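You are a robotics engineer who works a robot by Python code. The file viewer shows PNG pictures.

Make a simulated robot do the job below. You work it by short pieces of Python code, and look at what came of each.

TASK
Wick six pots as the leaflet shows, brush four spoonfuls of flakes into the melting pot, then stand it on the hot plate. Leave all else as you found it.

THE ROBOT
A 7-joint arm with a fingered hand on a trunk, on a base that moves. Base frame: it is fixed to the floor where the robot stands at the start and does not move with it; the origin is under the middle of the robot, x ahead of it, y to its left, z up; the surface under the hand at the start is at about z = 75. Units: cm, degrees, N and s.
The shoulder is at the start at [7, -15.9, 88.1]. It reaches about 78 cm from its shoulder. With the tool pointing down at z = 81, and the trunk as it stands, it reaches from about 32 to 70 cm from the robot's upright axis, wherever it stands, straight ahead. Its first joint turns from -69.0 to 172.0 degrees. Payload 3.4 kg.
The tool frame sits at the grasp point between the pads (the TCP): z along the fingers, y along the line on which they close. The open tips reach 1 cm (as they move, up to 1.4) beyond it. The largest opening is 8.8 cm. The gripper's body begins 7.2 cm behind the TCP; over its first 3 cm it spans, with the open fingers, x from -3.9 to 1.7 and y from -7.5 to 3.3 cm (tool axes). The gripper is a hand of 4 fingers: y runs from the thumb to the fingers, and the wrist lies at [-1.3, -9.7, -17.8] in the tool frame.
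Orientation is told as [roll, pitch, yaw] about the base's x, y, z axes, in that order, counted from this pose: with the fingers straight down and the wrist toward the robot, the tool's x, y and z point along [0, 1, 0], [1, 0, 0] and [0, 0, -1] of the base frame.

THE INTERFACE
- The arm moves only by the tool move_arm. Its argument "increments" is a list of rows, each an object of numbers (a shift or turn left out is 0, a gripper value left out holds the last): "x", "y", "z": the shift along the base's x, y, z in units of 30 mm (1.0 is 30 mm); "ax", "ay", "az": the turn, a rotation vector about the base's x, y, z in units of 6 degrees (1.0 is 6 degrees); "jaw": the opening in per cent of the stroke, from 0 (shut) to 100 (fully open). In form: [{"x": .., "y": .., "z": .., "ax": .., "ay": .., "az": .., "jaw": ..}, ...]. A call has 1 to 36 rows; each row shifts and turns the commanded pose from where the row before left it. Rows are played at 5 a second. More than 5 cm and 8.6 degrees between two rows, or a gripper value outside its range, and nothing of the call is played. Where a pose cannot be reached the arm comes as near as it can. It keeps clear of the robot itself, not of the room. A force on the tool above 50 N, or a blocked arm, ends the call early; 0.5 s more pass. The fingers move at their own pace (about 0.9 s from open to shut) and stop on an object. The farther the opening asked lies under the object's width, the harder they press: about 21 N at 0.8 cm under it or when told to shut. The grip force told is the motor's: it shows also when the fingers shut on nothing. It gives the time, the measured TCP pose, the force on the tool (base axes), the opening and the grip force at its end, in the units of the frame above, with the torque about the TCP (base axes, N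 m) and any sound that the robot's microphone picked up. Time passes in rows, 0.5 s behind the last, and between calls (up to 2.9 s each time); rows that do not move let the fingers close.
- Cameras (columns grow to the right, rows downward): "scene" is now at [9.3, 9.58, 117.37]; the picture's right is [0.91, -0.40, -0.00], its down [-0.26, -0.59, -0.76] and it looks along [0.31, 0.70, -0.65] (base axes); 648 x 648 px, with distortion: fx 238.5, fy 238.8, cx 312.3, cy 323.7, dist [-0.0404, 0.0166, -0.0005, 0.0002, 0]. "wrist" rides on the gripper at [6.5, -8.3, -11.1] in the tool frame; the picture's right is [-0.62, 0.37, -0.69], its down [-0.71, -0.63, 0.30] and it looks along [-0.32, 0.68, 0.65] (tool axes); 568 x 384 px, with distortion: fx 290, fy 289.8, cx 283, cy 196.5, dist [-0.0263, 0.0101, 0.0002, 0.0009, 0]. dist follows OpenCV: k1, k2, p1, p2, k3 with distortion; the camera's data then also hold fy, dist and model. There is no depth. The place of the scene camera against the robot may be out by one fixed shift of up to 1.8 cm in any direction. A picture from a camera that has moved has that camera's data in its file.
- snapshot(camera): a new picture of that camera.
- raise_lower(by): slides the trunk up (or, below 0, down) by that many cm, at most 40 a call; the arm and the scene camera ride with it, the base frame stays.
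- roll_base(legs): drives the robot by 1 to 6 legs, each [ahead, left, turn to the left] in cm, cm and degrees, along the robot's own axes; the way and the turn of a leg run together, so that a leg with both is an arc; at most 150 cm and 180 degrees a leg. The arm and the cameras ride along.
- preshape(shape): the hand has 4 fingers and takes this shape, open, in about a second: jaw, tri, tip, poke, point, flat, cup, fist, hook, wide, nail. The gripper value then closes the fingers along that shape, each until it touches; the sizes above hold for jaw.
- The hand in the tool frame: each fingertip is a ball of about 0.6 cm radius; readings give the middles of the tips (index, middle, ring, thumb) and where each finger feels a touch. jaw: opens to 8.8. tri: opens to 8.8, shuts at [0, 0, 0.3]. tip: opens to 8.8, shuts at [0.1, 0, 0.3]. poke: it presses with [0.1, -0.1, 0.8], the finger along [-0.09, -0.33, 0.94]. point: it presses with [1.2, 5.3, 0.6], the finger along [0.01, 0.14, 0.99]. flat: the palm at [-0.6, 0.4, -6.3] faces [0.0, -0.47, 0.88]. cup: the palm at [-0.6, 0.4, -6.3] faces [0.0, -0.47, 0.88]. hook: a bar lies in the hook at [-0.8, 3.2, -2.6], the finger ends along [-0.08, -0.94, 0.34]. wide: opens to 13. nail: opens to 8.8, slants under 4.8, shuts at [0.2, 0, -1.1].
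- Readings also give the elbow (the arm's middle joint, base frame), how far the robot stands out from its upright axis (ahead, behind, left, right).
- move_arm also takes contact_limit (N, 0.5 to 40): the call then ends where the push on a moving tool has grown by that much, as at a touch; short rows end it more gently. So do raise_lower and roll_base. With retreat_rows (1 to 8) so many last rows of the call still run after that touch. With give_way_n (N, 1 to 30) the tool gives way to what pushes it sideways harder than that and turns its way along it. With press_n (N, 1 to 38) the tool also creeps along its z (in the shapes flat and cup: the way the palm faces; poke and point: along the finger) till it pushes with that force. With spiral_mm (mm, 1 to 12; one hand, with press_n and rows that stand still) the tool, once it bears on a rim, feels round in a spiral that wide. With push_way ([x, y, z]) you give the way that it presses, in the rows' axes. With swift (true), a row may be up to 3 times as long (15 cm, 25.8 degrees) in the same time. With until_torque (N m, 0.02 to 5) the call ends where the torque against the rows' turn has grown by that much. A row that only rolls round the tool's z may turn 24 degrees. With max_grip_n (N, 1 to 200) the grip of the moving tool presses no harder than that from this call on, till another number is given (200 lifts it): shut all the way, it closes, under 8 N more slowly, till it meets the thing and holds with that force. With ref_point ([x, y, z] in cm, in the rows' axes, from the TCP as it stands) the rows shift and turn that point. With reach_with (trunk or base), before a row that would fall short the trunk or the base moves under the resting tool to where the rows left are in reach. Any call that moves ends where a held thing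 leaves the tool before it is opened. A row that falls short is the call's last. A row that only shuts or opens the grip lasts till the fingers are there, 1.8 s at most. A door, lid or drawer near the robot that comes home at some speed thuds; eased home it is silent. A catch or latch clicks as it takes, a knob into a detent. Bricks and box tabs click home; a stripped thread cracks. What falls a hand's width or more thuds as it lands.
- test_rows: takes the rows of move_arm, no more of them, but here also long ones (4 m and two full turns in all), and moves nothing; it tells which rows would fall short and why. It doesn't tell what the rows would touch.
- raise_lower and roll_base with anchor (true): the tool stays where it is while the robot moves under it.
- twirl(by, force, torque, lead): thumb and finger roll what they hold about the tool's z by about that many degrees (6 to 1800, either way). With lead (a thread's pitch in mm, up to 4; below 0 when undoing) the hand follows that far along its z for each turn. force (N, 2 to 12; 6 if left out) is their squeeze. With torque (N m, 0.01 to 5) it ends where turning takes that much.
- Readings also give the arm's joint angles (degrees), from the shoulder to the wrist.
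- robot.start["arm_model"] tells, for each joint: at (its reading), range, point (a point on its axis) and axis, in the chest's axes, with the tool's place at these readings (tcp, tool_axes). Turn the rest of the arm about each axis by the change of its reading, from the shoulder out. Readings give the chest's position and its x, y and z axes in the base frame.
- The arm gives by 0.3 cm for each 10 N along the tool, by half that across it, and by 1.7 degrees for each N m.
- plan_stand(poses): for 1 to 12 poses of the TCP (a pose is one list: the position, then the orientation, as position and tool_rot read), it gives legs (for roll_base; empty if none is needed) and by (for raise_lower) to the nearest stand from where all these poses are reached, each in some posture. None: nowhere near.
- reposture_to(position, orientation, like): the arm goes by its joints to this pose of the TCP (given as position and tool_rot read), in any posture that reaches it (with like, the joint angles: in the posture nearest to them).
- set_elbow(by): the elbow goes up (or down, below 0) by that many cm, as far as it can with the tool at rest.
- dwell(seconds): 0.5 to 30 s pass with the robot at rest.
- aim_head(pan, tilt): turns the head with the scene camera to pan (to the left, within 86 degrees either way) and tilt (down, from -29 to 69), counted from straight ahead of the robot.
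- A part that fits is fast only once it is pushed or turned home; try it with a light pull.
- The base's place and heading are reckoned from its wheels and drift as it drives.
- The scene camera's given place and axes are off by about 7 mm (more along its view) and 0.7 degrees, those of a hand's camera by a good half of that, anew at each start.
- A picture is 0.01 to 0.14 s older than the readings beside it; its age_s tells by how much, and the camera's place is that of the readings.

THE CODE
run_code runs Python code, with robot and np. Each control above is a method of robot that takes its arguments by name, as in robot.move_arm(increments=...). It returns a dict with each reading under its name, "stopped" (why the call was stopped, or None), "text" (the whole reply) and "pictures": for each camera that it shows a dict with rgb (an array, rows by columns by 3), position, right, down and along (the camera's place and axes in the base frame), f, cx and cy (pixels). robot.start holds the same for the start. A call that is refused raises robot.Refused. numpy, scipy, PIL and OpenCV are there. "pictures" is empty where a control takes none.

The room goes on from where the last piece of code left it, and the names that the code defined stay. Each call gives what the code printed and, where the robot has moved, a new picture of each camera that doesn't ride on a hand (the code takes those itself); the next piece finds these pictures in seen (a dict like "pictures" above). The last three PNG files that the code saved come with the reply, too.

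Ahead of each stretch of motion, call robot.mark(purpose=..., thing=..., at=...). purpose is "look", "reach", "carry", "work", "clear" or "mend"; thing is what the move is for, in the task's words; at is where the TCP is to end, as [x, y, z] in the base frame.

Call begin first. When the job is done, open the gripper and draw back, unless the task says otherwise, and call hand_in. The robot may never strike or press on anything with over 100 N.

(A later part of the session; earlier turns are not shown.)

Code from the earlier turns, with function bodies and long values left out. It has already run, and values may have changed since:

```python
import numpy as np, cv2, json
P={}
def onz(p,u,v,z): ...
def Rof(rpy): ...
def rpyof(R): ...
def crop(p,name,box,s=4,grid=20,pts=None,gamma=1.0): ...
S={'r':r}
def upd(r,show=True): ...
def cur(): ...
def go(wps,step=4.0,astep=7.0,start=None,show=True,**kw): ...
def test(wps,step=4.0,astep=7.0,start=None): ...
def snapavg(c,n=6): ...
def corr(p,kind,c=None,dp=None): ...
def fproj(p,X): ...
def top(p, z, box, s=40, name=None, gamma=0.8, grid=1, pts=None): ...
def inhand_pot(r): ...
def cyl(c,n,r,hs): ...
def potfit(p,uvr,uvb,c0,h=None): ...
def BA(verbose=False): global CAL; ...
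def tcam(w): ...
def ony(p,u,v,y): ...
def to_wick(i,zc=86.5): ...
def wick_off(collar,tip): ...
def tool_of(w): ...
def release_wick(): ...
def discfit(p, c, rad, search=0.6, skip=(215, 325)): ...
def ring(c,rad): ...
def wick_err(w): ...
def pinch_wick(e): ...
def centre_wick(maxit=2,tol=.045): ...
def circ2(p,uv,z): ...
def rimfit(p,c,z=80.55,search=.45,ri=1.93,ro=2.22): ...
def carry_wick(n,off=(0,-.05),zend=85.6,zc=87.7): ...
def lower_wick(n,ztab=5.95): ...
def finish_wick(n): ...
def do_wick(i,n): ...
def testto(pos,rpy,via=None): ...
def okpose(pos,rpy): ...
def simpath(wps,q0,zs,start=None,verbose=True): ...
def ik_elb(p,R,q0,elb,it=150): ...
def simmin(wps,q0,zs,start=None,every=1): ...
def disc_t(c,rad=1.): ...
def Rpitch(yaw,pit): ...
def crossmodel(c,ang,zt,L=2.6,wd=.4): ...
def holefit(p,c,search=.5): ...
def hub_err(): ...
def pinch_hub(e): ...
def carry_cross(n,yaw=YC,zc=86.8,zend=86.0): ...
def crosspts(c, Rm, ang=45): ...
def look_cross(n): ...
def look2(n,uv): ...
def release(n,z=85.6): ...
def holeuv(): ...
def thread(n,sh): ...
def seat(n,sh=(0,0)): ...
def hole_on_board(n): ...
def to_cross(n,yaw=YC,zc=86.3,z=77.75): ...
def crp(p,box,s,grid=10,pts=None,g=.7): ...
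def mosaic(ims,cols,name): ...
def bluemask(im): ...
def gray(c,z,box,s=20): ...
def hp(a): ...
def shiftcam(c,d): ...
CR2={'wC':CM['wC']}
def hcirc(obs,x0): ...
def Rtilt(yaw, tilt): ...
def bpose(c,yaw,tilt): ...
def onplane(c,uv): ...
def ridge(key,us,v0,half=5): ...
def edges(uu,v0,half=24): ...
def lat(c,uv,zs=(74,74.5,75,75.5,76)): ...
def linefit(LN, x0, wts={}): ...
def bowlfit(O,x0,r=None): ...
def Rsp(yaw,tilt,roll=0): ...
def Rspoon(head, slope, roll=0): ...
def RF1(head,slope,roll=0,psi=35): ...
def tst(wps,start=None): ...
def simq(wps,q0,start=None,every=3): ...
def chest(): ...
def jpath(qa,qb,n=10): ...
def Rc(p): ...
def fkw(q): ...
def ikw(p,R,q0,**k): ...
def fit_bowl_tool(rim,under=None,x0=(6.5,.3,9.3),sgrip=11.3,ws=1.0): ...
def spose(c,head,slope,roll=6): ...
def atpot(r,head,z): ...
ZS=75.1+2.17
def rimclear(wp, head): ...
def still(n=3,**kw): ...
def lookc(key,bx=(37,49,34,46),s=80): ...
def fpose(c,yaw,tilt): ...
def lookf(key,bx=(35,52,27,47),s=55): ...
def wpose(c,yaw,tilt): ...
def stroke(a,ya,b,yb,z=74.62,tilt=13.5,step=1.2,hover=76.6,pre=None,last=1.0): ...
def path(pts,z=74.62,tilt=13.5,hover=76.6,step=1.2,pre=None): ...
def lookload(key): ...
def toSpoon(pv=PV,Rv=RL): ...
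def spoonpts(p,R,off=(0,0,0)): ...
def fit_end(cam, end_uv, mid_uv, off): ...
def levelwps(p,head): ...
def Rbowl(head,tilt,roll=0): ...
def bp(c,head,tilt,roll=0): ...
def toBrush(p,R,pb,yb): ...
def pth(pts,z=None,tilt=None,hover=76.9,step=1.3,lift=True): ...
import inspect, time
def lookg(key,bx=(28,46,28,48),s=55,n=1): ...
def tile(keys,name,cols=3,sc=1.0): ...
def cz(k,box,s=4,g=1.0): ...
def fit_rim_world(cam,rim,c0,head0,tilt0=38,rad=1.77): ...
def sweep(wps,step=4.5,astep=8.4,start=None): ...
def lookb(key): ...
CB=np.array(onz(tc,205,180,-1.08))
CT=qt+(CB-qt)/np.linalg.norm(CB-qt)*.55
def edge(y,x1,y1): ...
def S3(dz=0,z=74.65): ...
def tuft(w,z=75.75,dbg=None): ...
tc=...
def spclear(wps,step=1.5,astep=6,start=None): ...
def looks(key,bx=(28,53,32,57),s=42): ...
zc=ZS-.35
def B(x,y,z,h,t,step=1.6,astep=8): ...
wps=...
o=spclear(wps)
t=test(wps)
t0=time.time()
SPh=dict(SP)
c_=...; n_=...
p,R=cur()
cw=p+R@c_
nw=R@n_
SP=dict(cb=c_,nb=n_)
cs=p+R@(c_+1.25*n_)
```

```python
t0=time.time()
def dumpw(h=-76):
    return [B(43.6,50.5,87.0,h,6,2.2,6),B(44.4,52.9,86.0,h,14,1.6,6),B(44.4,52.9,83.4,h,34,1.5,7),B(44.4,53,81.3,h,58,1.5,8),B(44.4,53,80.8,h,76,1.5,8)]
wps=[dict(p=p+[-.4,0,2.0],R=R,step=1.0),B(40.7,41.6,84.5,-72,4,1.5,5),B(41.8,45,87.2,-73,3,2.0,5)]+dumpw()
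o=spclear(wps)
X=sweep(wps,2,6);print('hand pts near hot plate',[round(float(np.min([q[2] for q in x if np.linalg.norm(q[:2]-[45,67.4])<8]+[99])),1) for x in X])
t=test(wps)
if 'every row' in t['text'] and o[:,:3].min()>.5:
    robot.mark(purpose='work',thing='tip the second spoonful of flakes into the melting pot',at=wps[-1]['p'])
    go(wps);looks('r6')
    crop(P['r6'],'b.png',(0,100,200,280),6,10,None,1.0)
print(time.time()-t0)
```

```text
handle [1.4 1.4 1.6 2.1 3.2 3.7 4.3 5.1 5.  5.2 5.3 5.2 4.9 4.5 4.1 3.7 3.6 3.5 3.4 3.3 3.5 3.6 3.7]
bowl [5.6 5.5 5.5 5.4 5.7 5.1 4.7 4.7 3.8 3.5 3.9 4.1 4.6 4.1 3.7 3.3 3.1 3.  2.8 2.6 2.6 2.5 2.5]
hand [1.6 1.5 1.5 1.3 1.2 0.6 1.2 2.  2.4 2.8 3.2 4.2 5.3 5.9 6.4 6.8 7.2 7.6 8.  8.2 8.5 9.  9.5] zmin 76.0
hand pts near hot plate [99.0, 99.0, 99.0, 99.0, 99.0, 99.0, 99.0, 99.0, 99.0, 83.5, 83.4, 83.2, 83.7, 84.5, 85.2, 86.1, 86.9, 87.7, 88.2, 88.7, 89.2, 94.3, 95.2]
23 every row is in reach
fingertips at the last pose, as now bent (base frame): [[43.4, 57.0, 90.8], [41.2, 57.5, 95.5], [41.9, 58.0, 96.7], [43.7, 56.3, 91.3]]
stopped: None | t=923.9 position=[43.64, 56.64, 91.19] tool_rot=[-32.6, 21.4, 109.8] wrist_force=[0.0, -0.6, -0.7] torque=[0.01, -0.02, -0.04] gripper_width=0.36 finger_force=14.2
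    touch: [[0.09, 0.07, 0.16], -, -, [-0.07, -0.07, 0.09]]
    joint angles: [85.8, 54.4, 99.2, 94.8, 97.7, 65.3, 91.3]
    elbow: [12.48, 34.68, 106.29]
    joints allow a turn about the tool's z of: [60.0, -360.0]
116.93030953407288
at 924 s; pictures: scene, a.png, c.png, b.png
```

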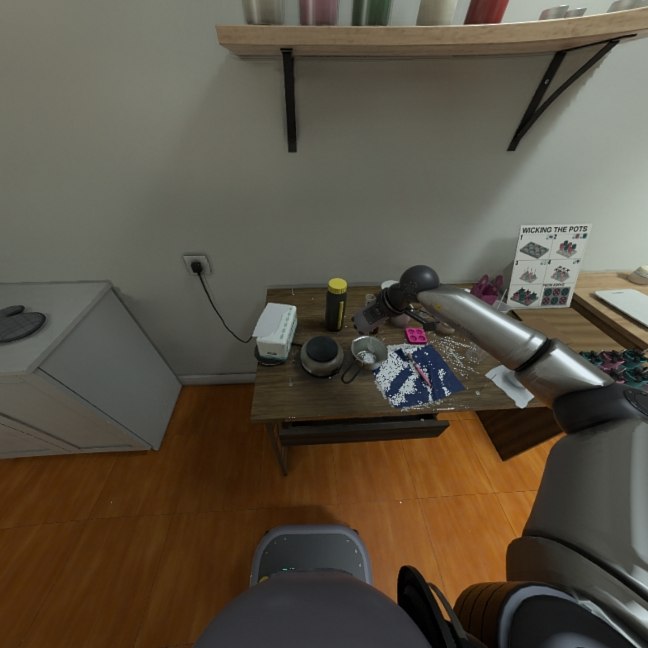

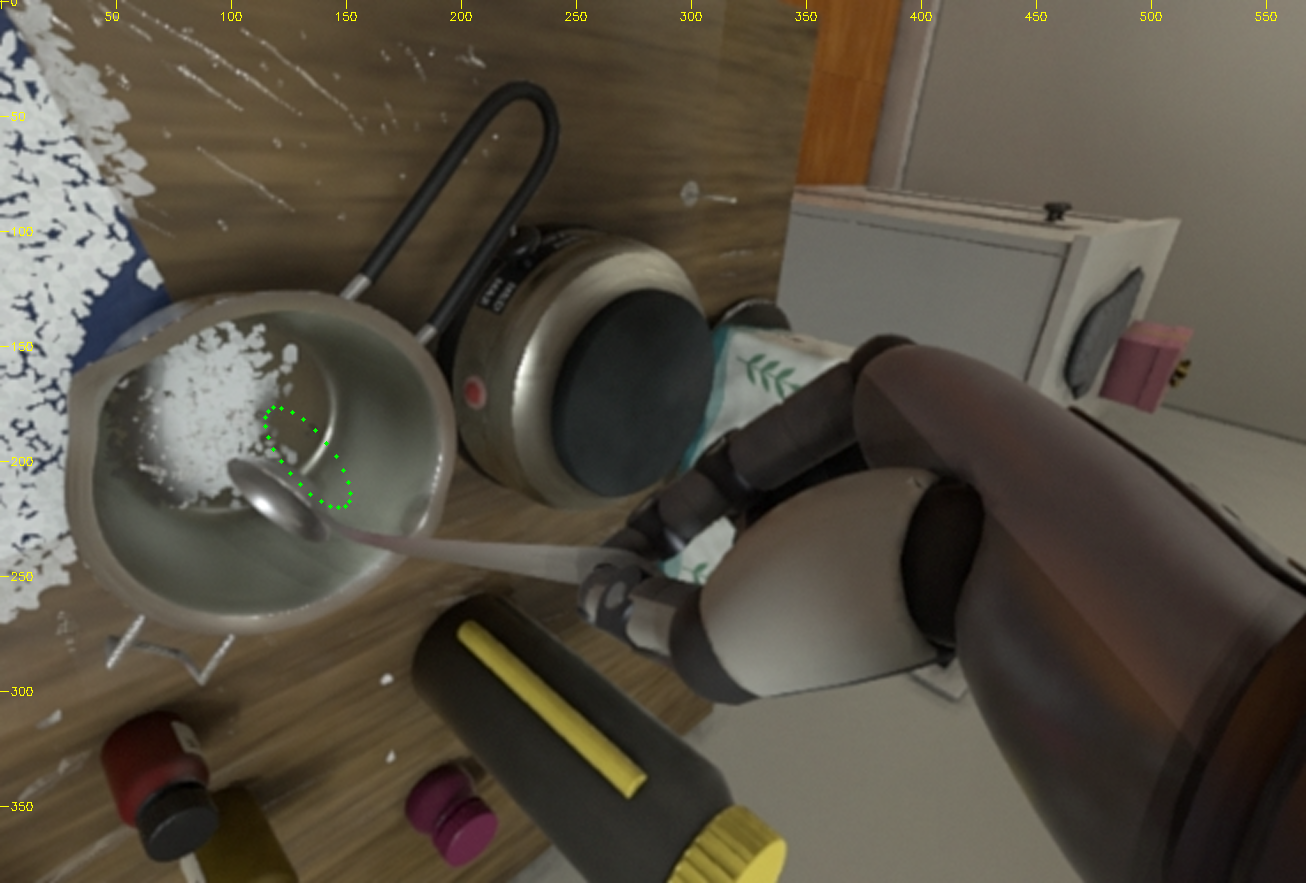

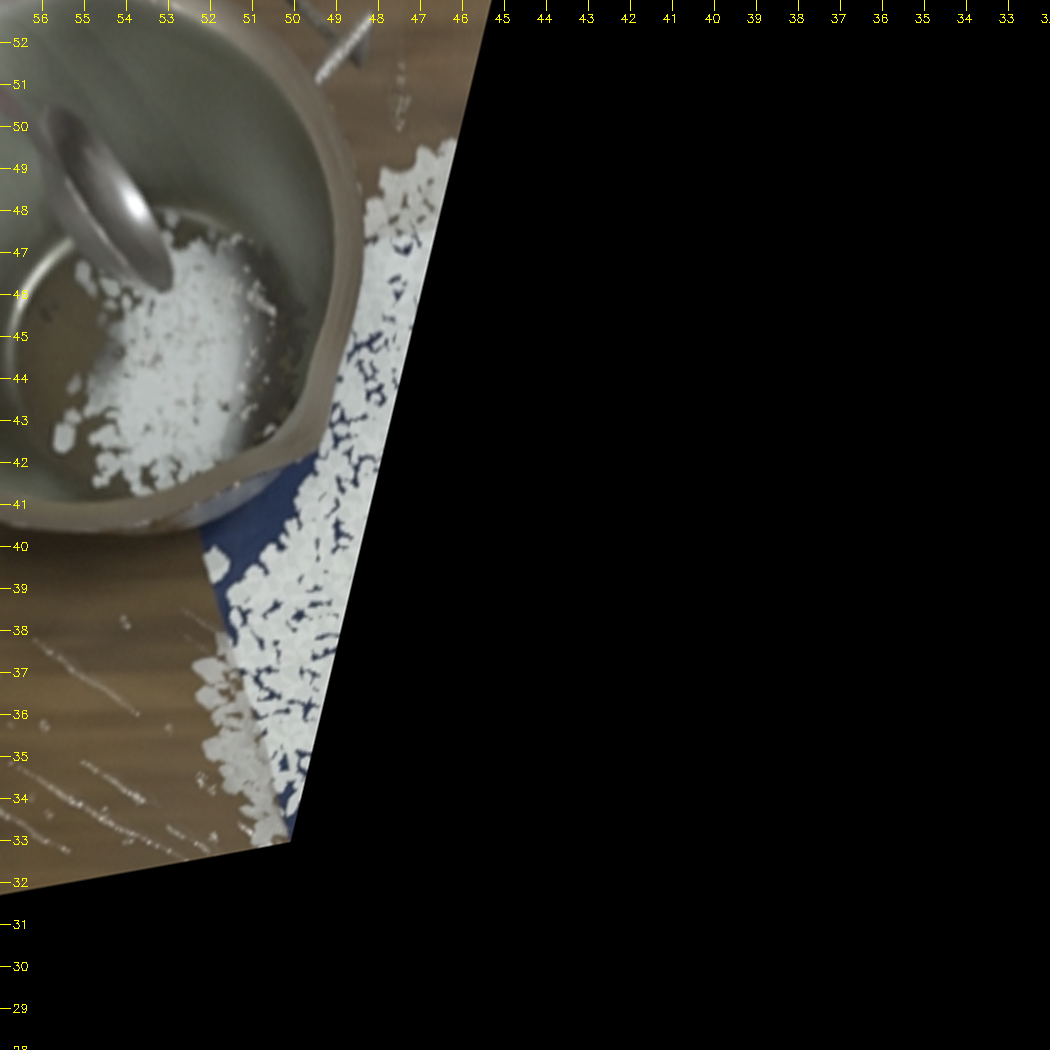

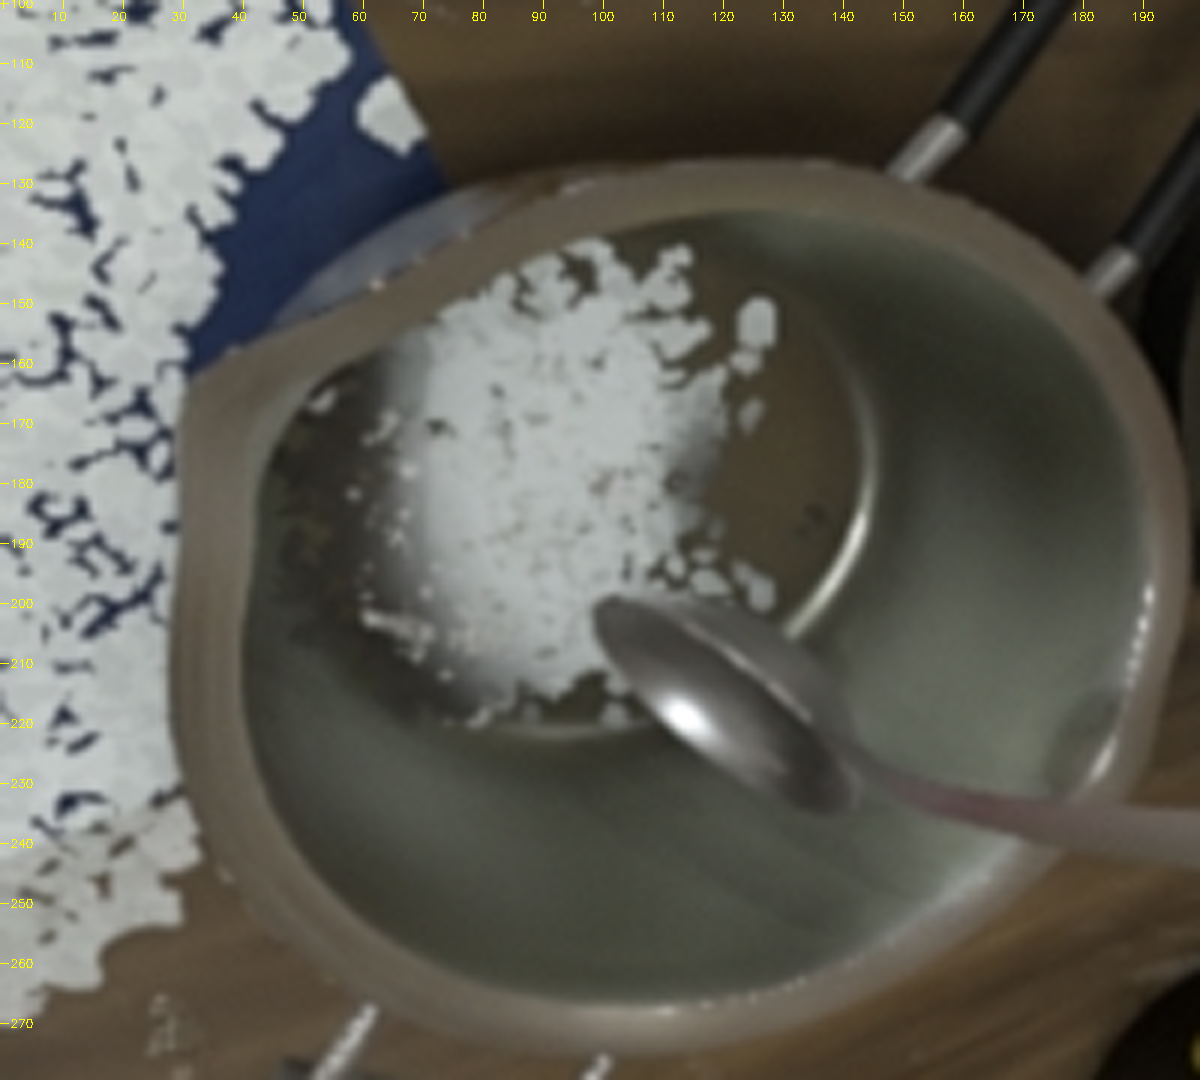

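```python
t0=time.time()
c_,n_=fit_bowl_tool([(98.5,202),(101,199),(108,200),(118,205.5),(128,213),(137,222),(141.5,230),(140,234.5),(134,234.5),(123,229),(111,219.5),(102,209.5)],sgrip=10.95)
cb=np.array([c_[0],.05,c_[2]]);cb*=np.linalg.norm(c_)/np.linalg.norm(cb)
SP=dict(cb=cb,nb=(n_+SPh['nb'])/2);print(SP)
HD=-103
def BA(r,z,h,t,step=1.2,astep=7): return B(*atpot(r,h,z),h,t,step,astep)
wps=[B(44.3,52.6,84.8,-82,62,2,8),BA(6.5,84.2,-95,50,2.4,8),BA(10.4,ZS+2.2,HD,48,2,8),BA(10.4,ZS+.7,HD,48,.9),BA(10.4,ZS-.15,HD,48,.5),BA(11.1,ZS-.25,HD,44,.5),BA(11.8,ZS-.3,HD,39.8,.45)]
o=spclear(wps);print([rimclear(w_,HD) for w_ in wps[3:]])
t=test(wps)
if 'every row' in t['text'] and o[:-5,:3].min()>.3:
    robot.mark(purpose='carry',thing='spoon (lean it on the pot with its lip on the mat)',at=wps[-1]['p'])
    go(wps)
    w=snapavg('wrist',1);P['r7']=w;CR2['r7']=corr(w,'w')
    crop(w,'a.png',(40,120,380,340),4,10,fproj(tc,spoonpts([0,0,0],np.eye(3))),.8)
    top(CR2['r7'],75.2,(28,53,30,55),42,'c.png',.9)
print(time.time()-t0)
```

```text
centre [5.76 0.15 9.71] normal [-0.02 -1.    0.1 ] rms 0.2975445443510578 dist 11.033020585732077
{'cb': array([5.76, 0.05, 9.71]), 'nb': array([-0.02, -1.  ,  0.1 ])}
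handle [ 5.   5.4  5.9  6.   4.6  3.7  2.5  1.7  1.5  1.3  0.7  0.2 -0.1 -0.3 -0.3 -0.4 -0.2 -0.3]
bowl [3.1 3.9 4.1 2.9 1.6 1.1 0.5 0.8 1.8 3.1 3.3 3.4 3.5 3.7 4.1 4.5 4.8 5.2]
hand [10.2 11.  12.  11.1 10.4  9.7  8.5  7.4  6.4  5.6  4.8  4.1  3.7  3.3  2.9  2.5  2.1  1.8] zmin 80.9
[(np.float64(1.27), np.float64(6.6)), (np.float64(0.42), np.float64(6.6)), (np.float64(0.23), np.float64(7.1)), (np.float64(-0.05), np.float64(7.5))]
18 every row is in reach
fingertips at the last pose, as now bent (base frame): [[43.7, 51.5, 82.2], [42.8, 55.6, 85.4], [43.8, 56.2, 86.3], [43.7, 51.2, 83.0]]
32.690470933914185
at 927 s; pictures: scene
```

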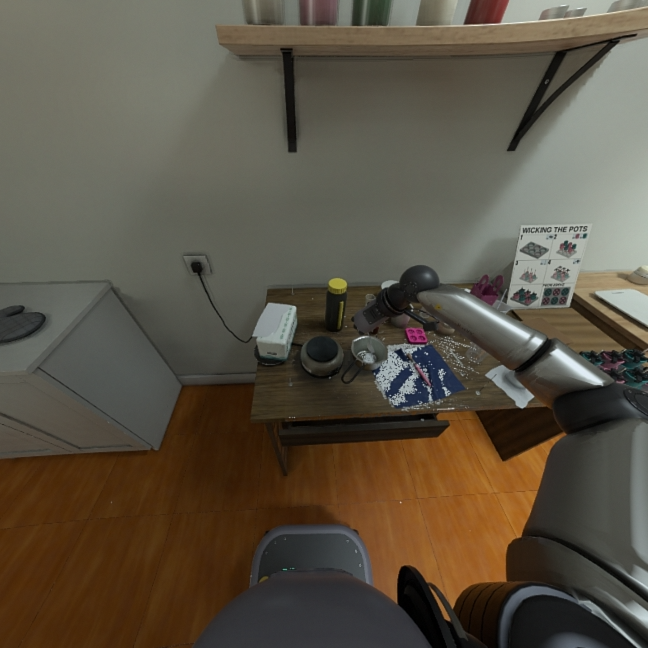

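```python
t0=time.time()
wps=[B(44.3,52.4,85,-82,62,2,8),BA(6.5,84.7,-95,50,2.4,8),BA(10.4,ZS+2.3,HD,49,2,8),BA(10.4,ZS+.7,HD,49,.9),BA(10.4,ZS-.15,HD,49,.5),BA(11.1,ZS-.22,HD,45,.5),BA(11.8,ZS-.25,HD,41.3,.45)]
print([rimclear(w_,HD) for w_ in wps[3:]])
robot.mark(purpose='carry',thing='spoon (lean it on the pot with its lip on the mat)',at=wps[-1]['p'])
go(wps)
w=snapavg('wrist',1);P['r7']=w;CR2['r7']=corr(w,'w')
crop(w,'a.png',(40,120,380,340),4,10,fproj(tc,spoonpts([0,0,0],np.eye(3))),.8)
top(CR2['r7'],75.2,(28,53,30,55),42,'c.png',.9)
print(time.time()-t0)
```

```text
[(np.float64(1.43), np.float64(6.7)), (np.float64(0.58), np.float64(6.7)), (np.float64(0.39), np.float64(7.1)), (np.float64(0.26), np.float64(7.7))]
stopped: None | t=931.7 position=[43.84, 51.43, 83.01] tool_rot=[-35.0, 53.0, 71.1] wrist_force=[0.4, -0.5, 0.3] torque=[0.01, 0.03, 0.0] gripper_width=0.37 finger_force=13.6
    touch: [[0.07, 0.03, 0.25], -, -, [0.08, -0.1, 0.08]]
    joint angles: [85.7, 40.1, 82.0, 92.0, 56.8, 80.5, 140.3]
    elbow: [16.9, 39.96, 105.55]
    joints allow a turn about the tool's z of: [30.0, -330.0]
84.49639844894409
at 932 s; pictures: scene, a.png, c.png
```

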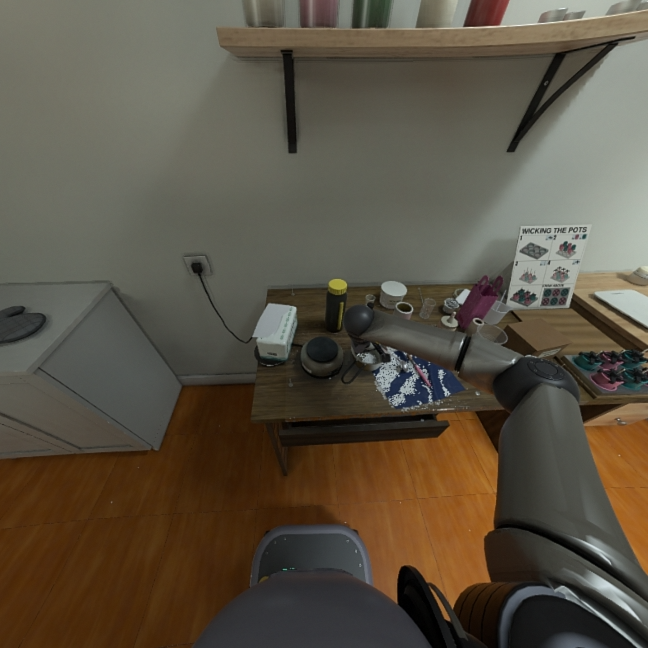

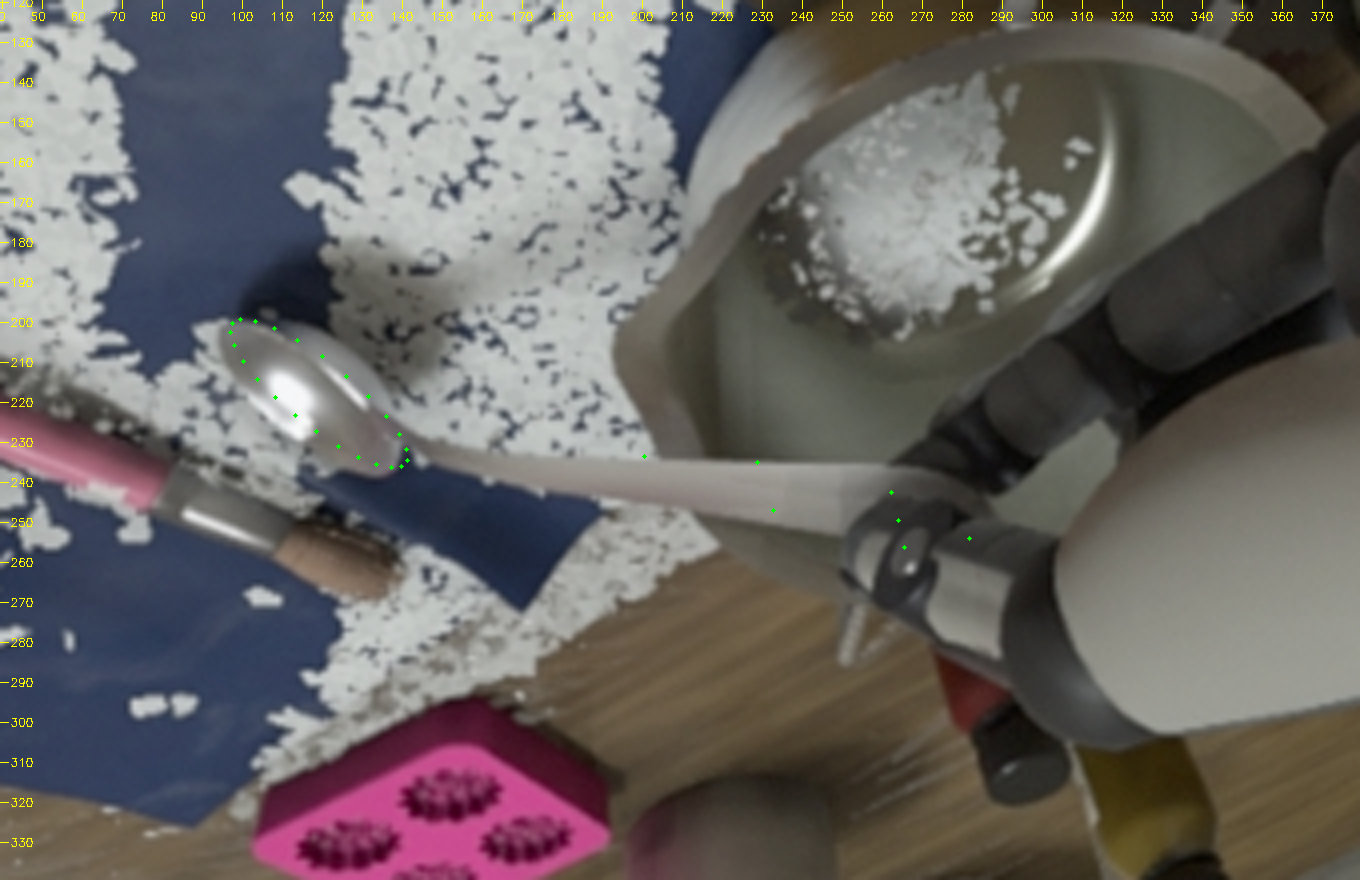

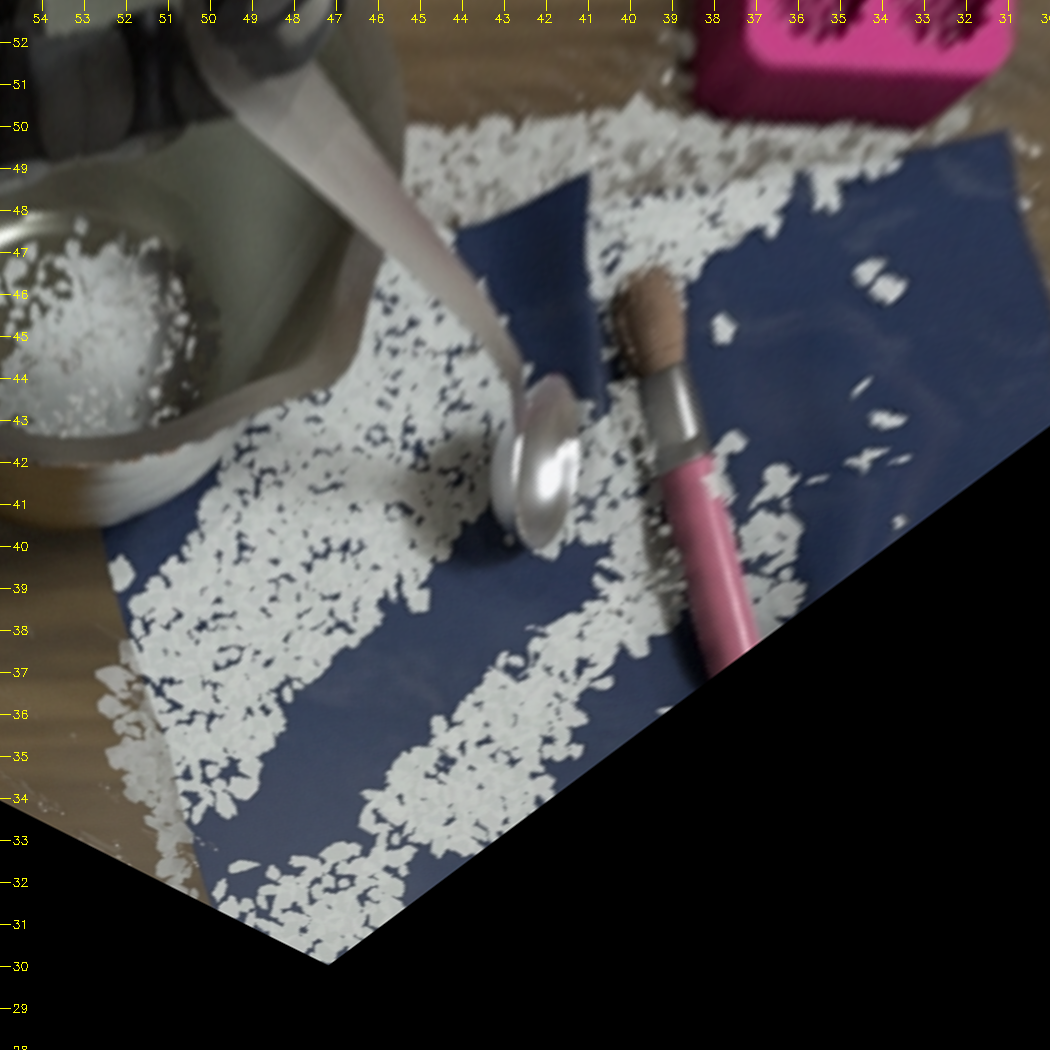

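```python
t0=time.time()
sc=corr(seen['scene'],'s');print('cyl',onz(sc,402,322,75),onz(sc,404,306,83))
p,R=cur()
robot.mark(purpose='clear',thing='spoon',at=list(p-3*R[:,2]))
M=Rspoon(-103,34,0);p1=p-.15*M[:,2]
go([dict(p=p1,R=R,jaw=0),dict(p=p1,R=R,jaw=6),dict(p=p1,R=R,jaw=12),dict(p=p1,R=R,jaw=20)],show=False)
w=snapavg('wrist',1);P['r8']=w;CR2['r8']=corr(w,'w');p,R=cur();LEAN=dict(p=p,R=R,pic='r8');print(p,rpyof(R),S['r'].get('touch'))
crop(w,'c.png',(60,140,380,340),4,10,fproj(tc,spoonpts([0,0,0],np.eye(3))[24:]),.8)
wps,ang=toBrush(p,R,(46.6,35.2),-72);print(ang)
wps[3]['p']=[37,48,88.5];wps[4]['p']=[44.5,37.5,85];wps[5]['p']=[46.6,35.2,81]
X=sweep(wps);seg=np.linspace([41.8,43.5,77.4],[44.2,52.5,83.6],20)
dm=[np.min(np.linalg.norm(x[:,None]-seg[None],axis=2)) for x in X];print(np.round(dm,1));print(np.round(X[:,:,0].max(1),1))
t=test(wps,4.5,8.4)
if 'every row' in t['text'] and min(dm[4:])>2.5:
    robot.mark(purpose='mend',thing='mat under the flakes (pull the fold flat)',at=[46.3,33.2,74.6])
    go(wps,4.5,8.4,show=False)
    upd(robot.preshape(shape='nail'),False)
    Rf=Rof([0,0,-72])
    go([dict(p=[46.6,35.2,80.5],R=Rf,jaw=8),dict(p=[46.6,35.2,77.2],R=Rf,jaw=8,step=.9)])
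    w=snapavg('wrist',1);P['r9']=w;CR2['r9']=corr(w,'w');p,R=cur()
    crop(w,'a.png',(0,0,568,384),2.2,50,None,.8)
    top(CR2['r9'],75.15,(38,56,24,44),50,'b.png',.8,pts=[(p+R@np.array(t_))[:2] for t_ in (S['r']['fingertips'][0],S['r']['fingertips'][3])])
print(time.time()-t0)
```

```text
cyl [61.25 37.09 75.  ] [60.87 38.68 83.  ]
[43.87 51.49 82.94] [-35.1  53.   71. ] None
196.4610946398637
[1.6 1.6 1.7 2.4 3.6 5.6 5.6 5.7 6.  6.3 6.7 7.2 7.7 8.  8.2 8.4 8.7 8.2 7.8 7.6 7.5 7.5 7.6 7.9 8.3 8.8 8.4 8.3 8.6]
[45.6 45.3 45.  44.7 43.3 41.9 41.6 41.4 41.1 40.8 40.5 40.3 40.  39.6 39.3 38.9 38.4 39.2 40.8 42.4 43.8 45.1 46.3 47.3 48.2 49.  49.5 49.9 50.2]
29 every row is in reach
fingertips at the last pose, as now bent (base frame): [[46.9, 33.8, 80.5], [45.8, 35.2, 84.9], [44.3, 35.1, 85.6], [46.0, 36.6, 80.6]]
stopped: None | t=944.1 position=[46.64, 35.08, 77.15] tool_rot=[-0.2, 0.0, -72.0] wrist_force=[-1.0, 0.9, -0.3] torque=[0.0, 0.0, -0.01] gripper_width=1.34 finger_force=0.0
    joint angles: [93.0, 42.4, 58.3, 65.3, 65.6, 69.7, -74.2]
    elbow: [16.53, 38.37, 106.91]
    joints allow a turn about the tool's z of: [30.0, -70.0]
177.2950348854065
at 944 s; pictures: scene, c.png, a.png, b.png
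```

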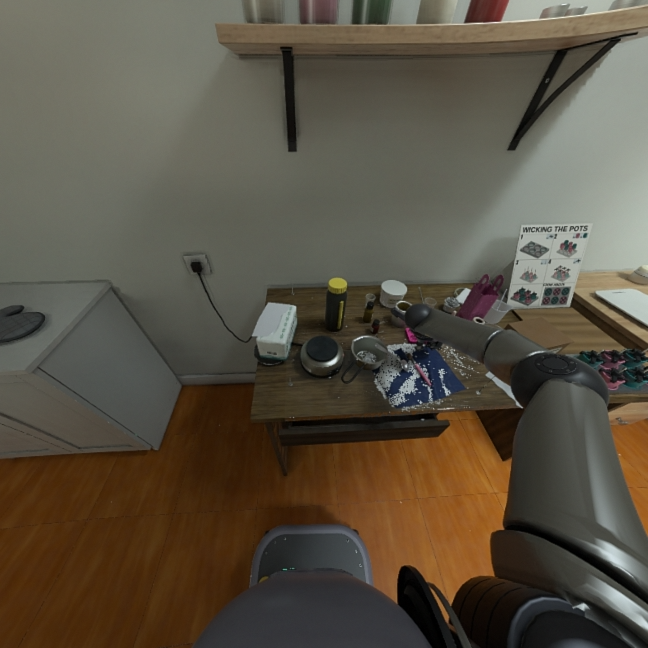

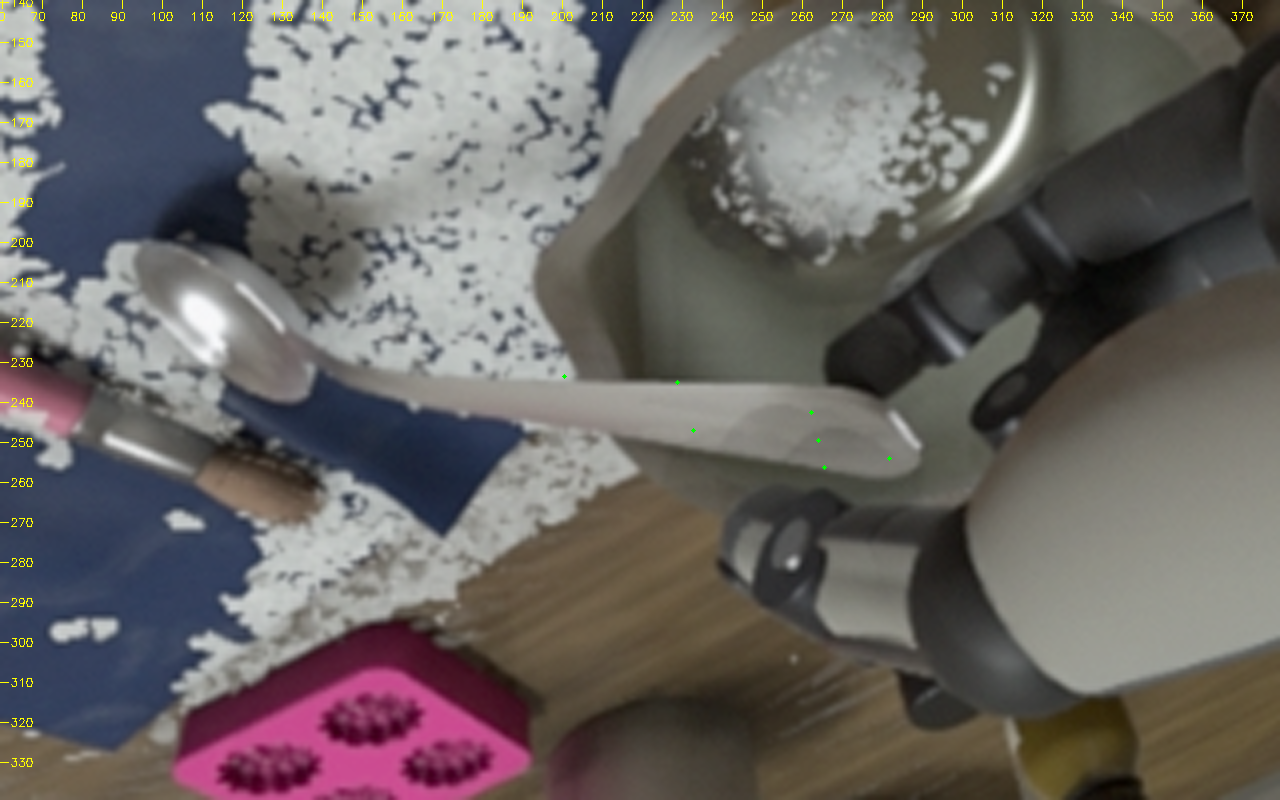

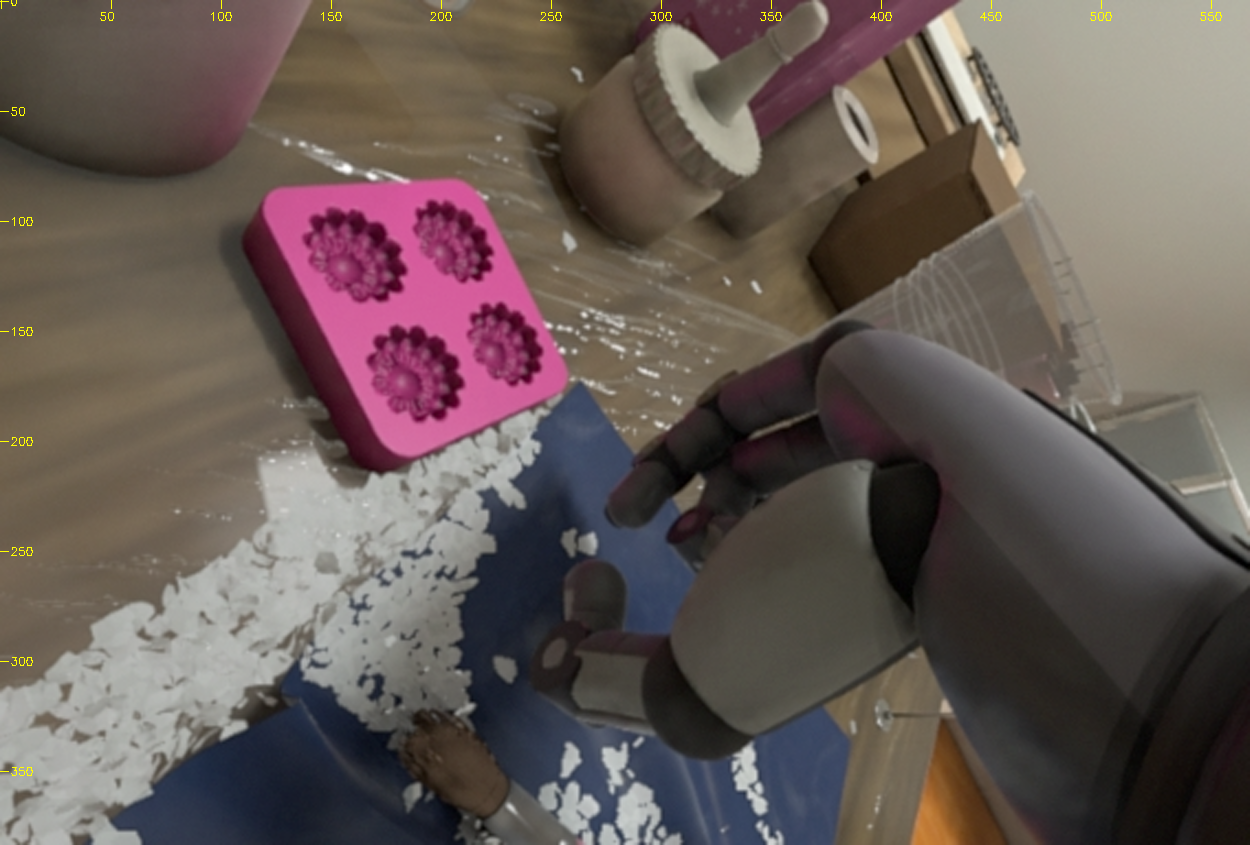

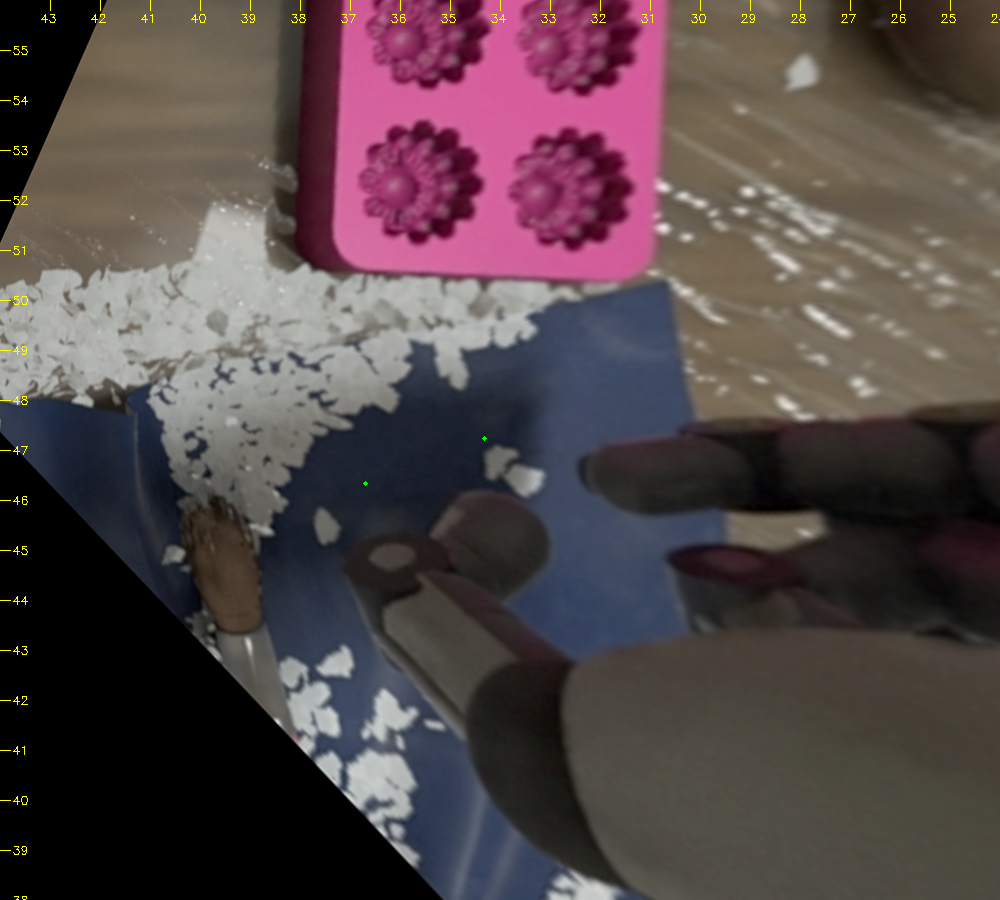

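```python
t0=time.time()
go([dict(p=[46.5,35.8,75.5],R=Rf,step=.9),dict(p=[46.5,35.8,74.8],R=Rf,step=.7)],show=False)
print(S['r']['position'],S['r']['wrist_force'])
rows=[dict(x=0)]*2+[dict(x=-.55/3/5,y=-2.1/3/5)]*5
r=upd(robot.move_arm(increments=rows,press_n=2),False);print(r['position'],r['wrist_force'])
p,R=cur();Rq=Rof([0,0,-76])
robot.mark(purpose='reach',thing='brush',at=[39.4,37.2,74.7])
go([dict(p=p+[0,0,1.4],R=R,step=.7),dict(p=[43,34.6,77.4],R=R,jaw=18,step=2),dict(p=[39.3,37.0,77.2],R=Rq,jaw=18,step=2.2)])
def lookb(key,bx,z=75.6,s=62):
    P[key]=snapavg('wrist',1);CR2[key]=corr(P[key],'w')
    p,R=cur();tips=[p+R@np.array(t) for t in S['r']['fingertips']];print(np.round(tips[0],2),np.round(tips[3],2))
    crop(P[key],'a.png',(0,0,568,384),2.2,50,None,.8)
    top(CR2[key],z,bx,s,'b.png',.7,pts=[t[:2] for t in (tips[0],tips[3],p)])
lookb('r10',(33,52,28,46),75.6,56);print(time.time()-t0)
```

```text
[46.54, 35.76, 74.92] [-0.2, -0.3, -1.0]
[46.03, 33.8, 74.56] [-0.6, 0.1, 3.3]
stopped: None | t=953.3 position=[39.22, 36.97, 77.06] tool_rot=[-0.1, 0.0, -76.1] wrist_force=[-0.1, 0.1, 0.4] torque=[-0.04, -0.03, -0.01] gripper_width=1.59 finger_force=0.1
    joint angles: [99.4, 53.6, 53.8, 90.7, 60.2, 78.0, -58.4]
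    elbow: [12.33, 34.7, 108.84]
    joints allow a turn about the tool's z of: [90.0, -80.0]
[39.75 35.65 78.18] [39.06 38.42 78.21]
225.1860454082489
at 954 s; pictures: scene, a.png, b.png
```

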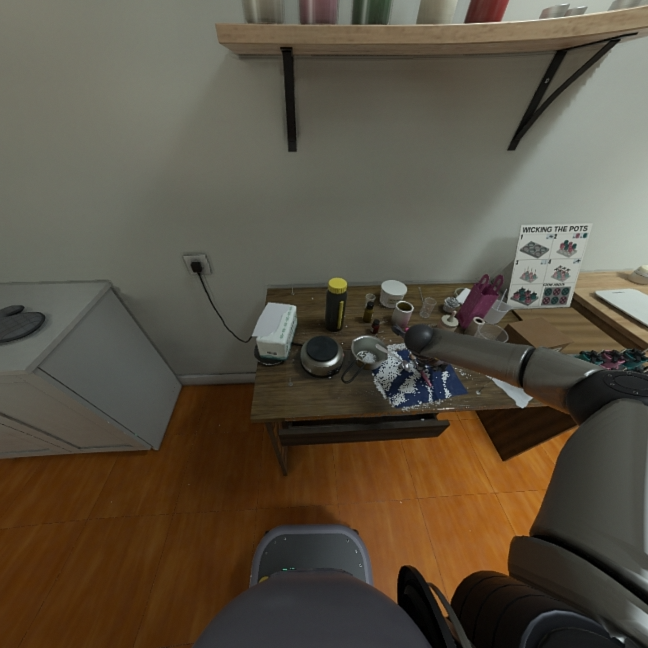

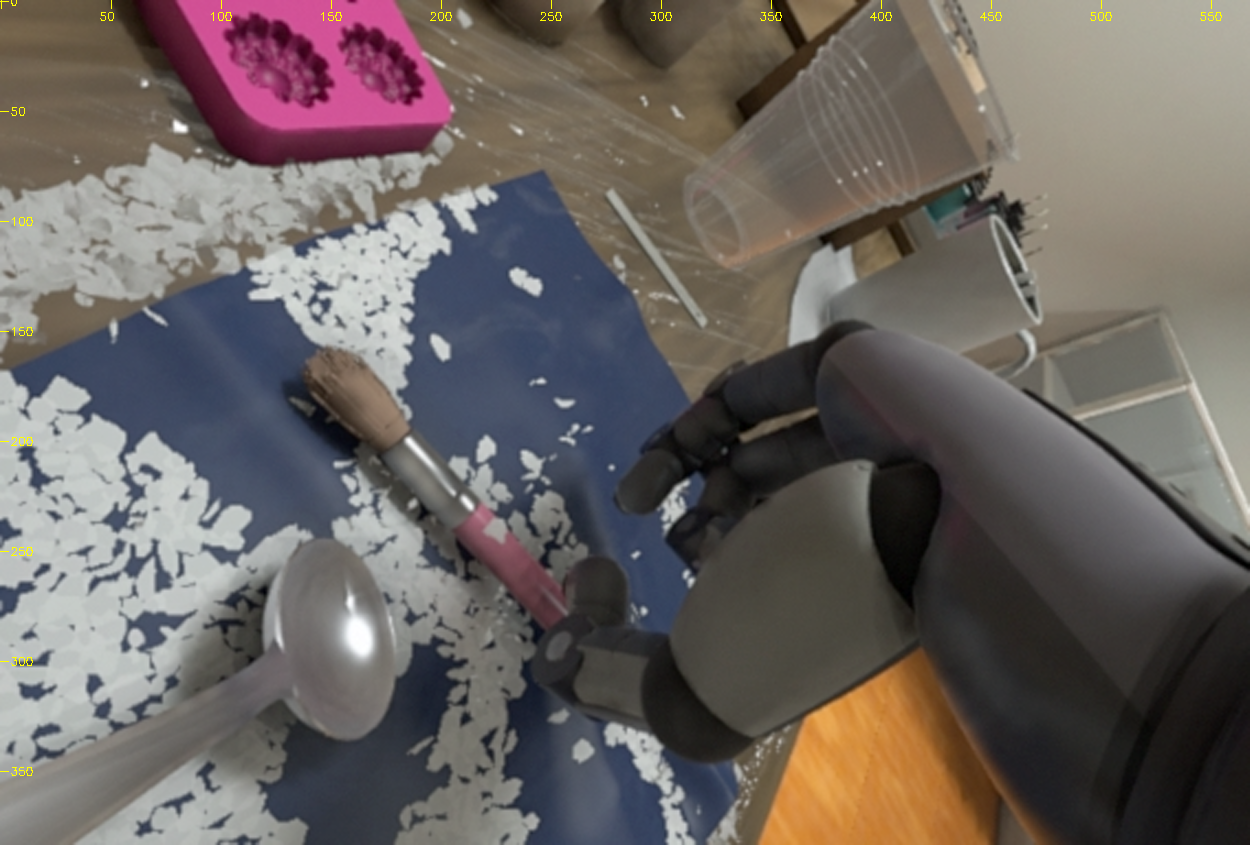

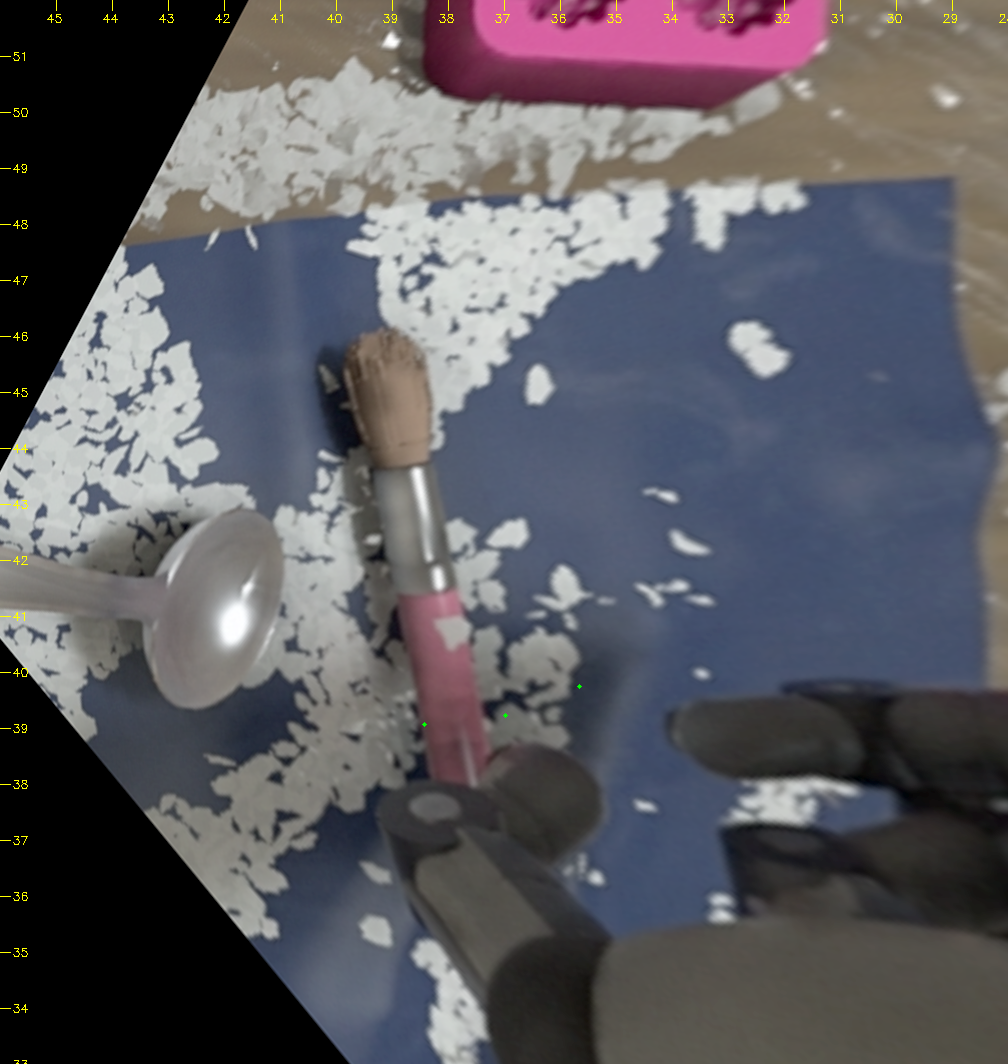

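```python
t0=time.time()
Rq=Rof([0,0,-81]);gx,gy=38.85,37.82
go([dict(p=[gx,gy,76.2],R=Rq,jaw=17,step=1.0),dict(p=[gx,gy,74.85],R=Rq,jaw=17,step=.6)],show=False)
print(S['r']['position'],S['r']['wrist_force'],S['r'].get('touch'))
r=upd(robot.move_arm(increments=[dict(x=0)]*3,press_n=2.5),False);print(r['position'],r['wrist_force'],r.get('touch'))
r=upd(robot.move_arm(increments=[dict(jaw=0)],max_grip_n=6),False);print(r['position'],r['wrist_force'],r.get('touch'),r['gripper_width'])
p,R=cur()
robot.mark(purpose='carry',thing='brush',at=[41,32,77])
go([dict(p=p+[0,0,1.6],R=R,step=.55)])
w=snapavg('wrist',1);P['r11']=w;CR2['r11']=corr(w,'w')
crop(w,'a.png',(0,0,420,384),3.0,20,fproj(tcam(w),np.array([CT,CB,[2.6,-.45,-1.08]])),.8)
print(time.time()-t0)
```

```text
[38.87, 37.81, 74.96] [0.5, 0.8, -0.1] None
[38.81, 37.83, 74.83] [-0.6, -0.4, 0.9] None
[38.79, 37.86, 74.67] [0.5, 0.5, -0.2] [[0.35, 0.48, -1.15], None, None, [0.19, -0.57, -1.18]] 0.62
stopped: None | t=962.0 position=[38.88, 37.87, 76.11] tool_rot=[-0.2, 0.1, -80.7] wrist_force=[0.1, -0.6, 0.2] torque=[0.01, -0.02, 0.01] gripper_width=0.61 finger_force=6.0
    touch: [[0.26, 0.41, -1.08], -, -, [0.25, -0.5, -1.22]]
    joint angles: [98.0, 51.2, 53.9, 89.3, 62.4, 79.8, -53.5]
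    elbow: [13.1, 35.25, 107.99]
    joints allow a turn about the tool's z of: [80.0, -80.0]
214.88313221931458
at 962 s; pictures: scene, a.png
```

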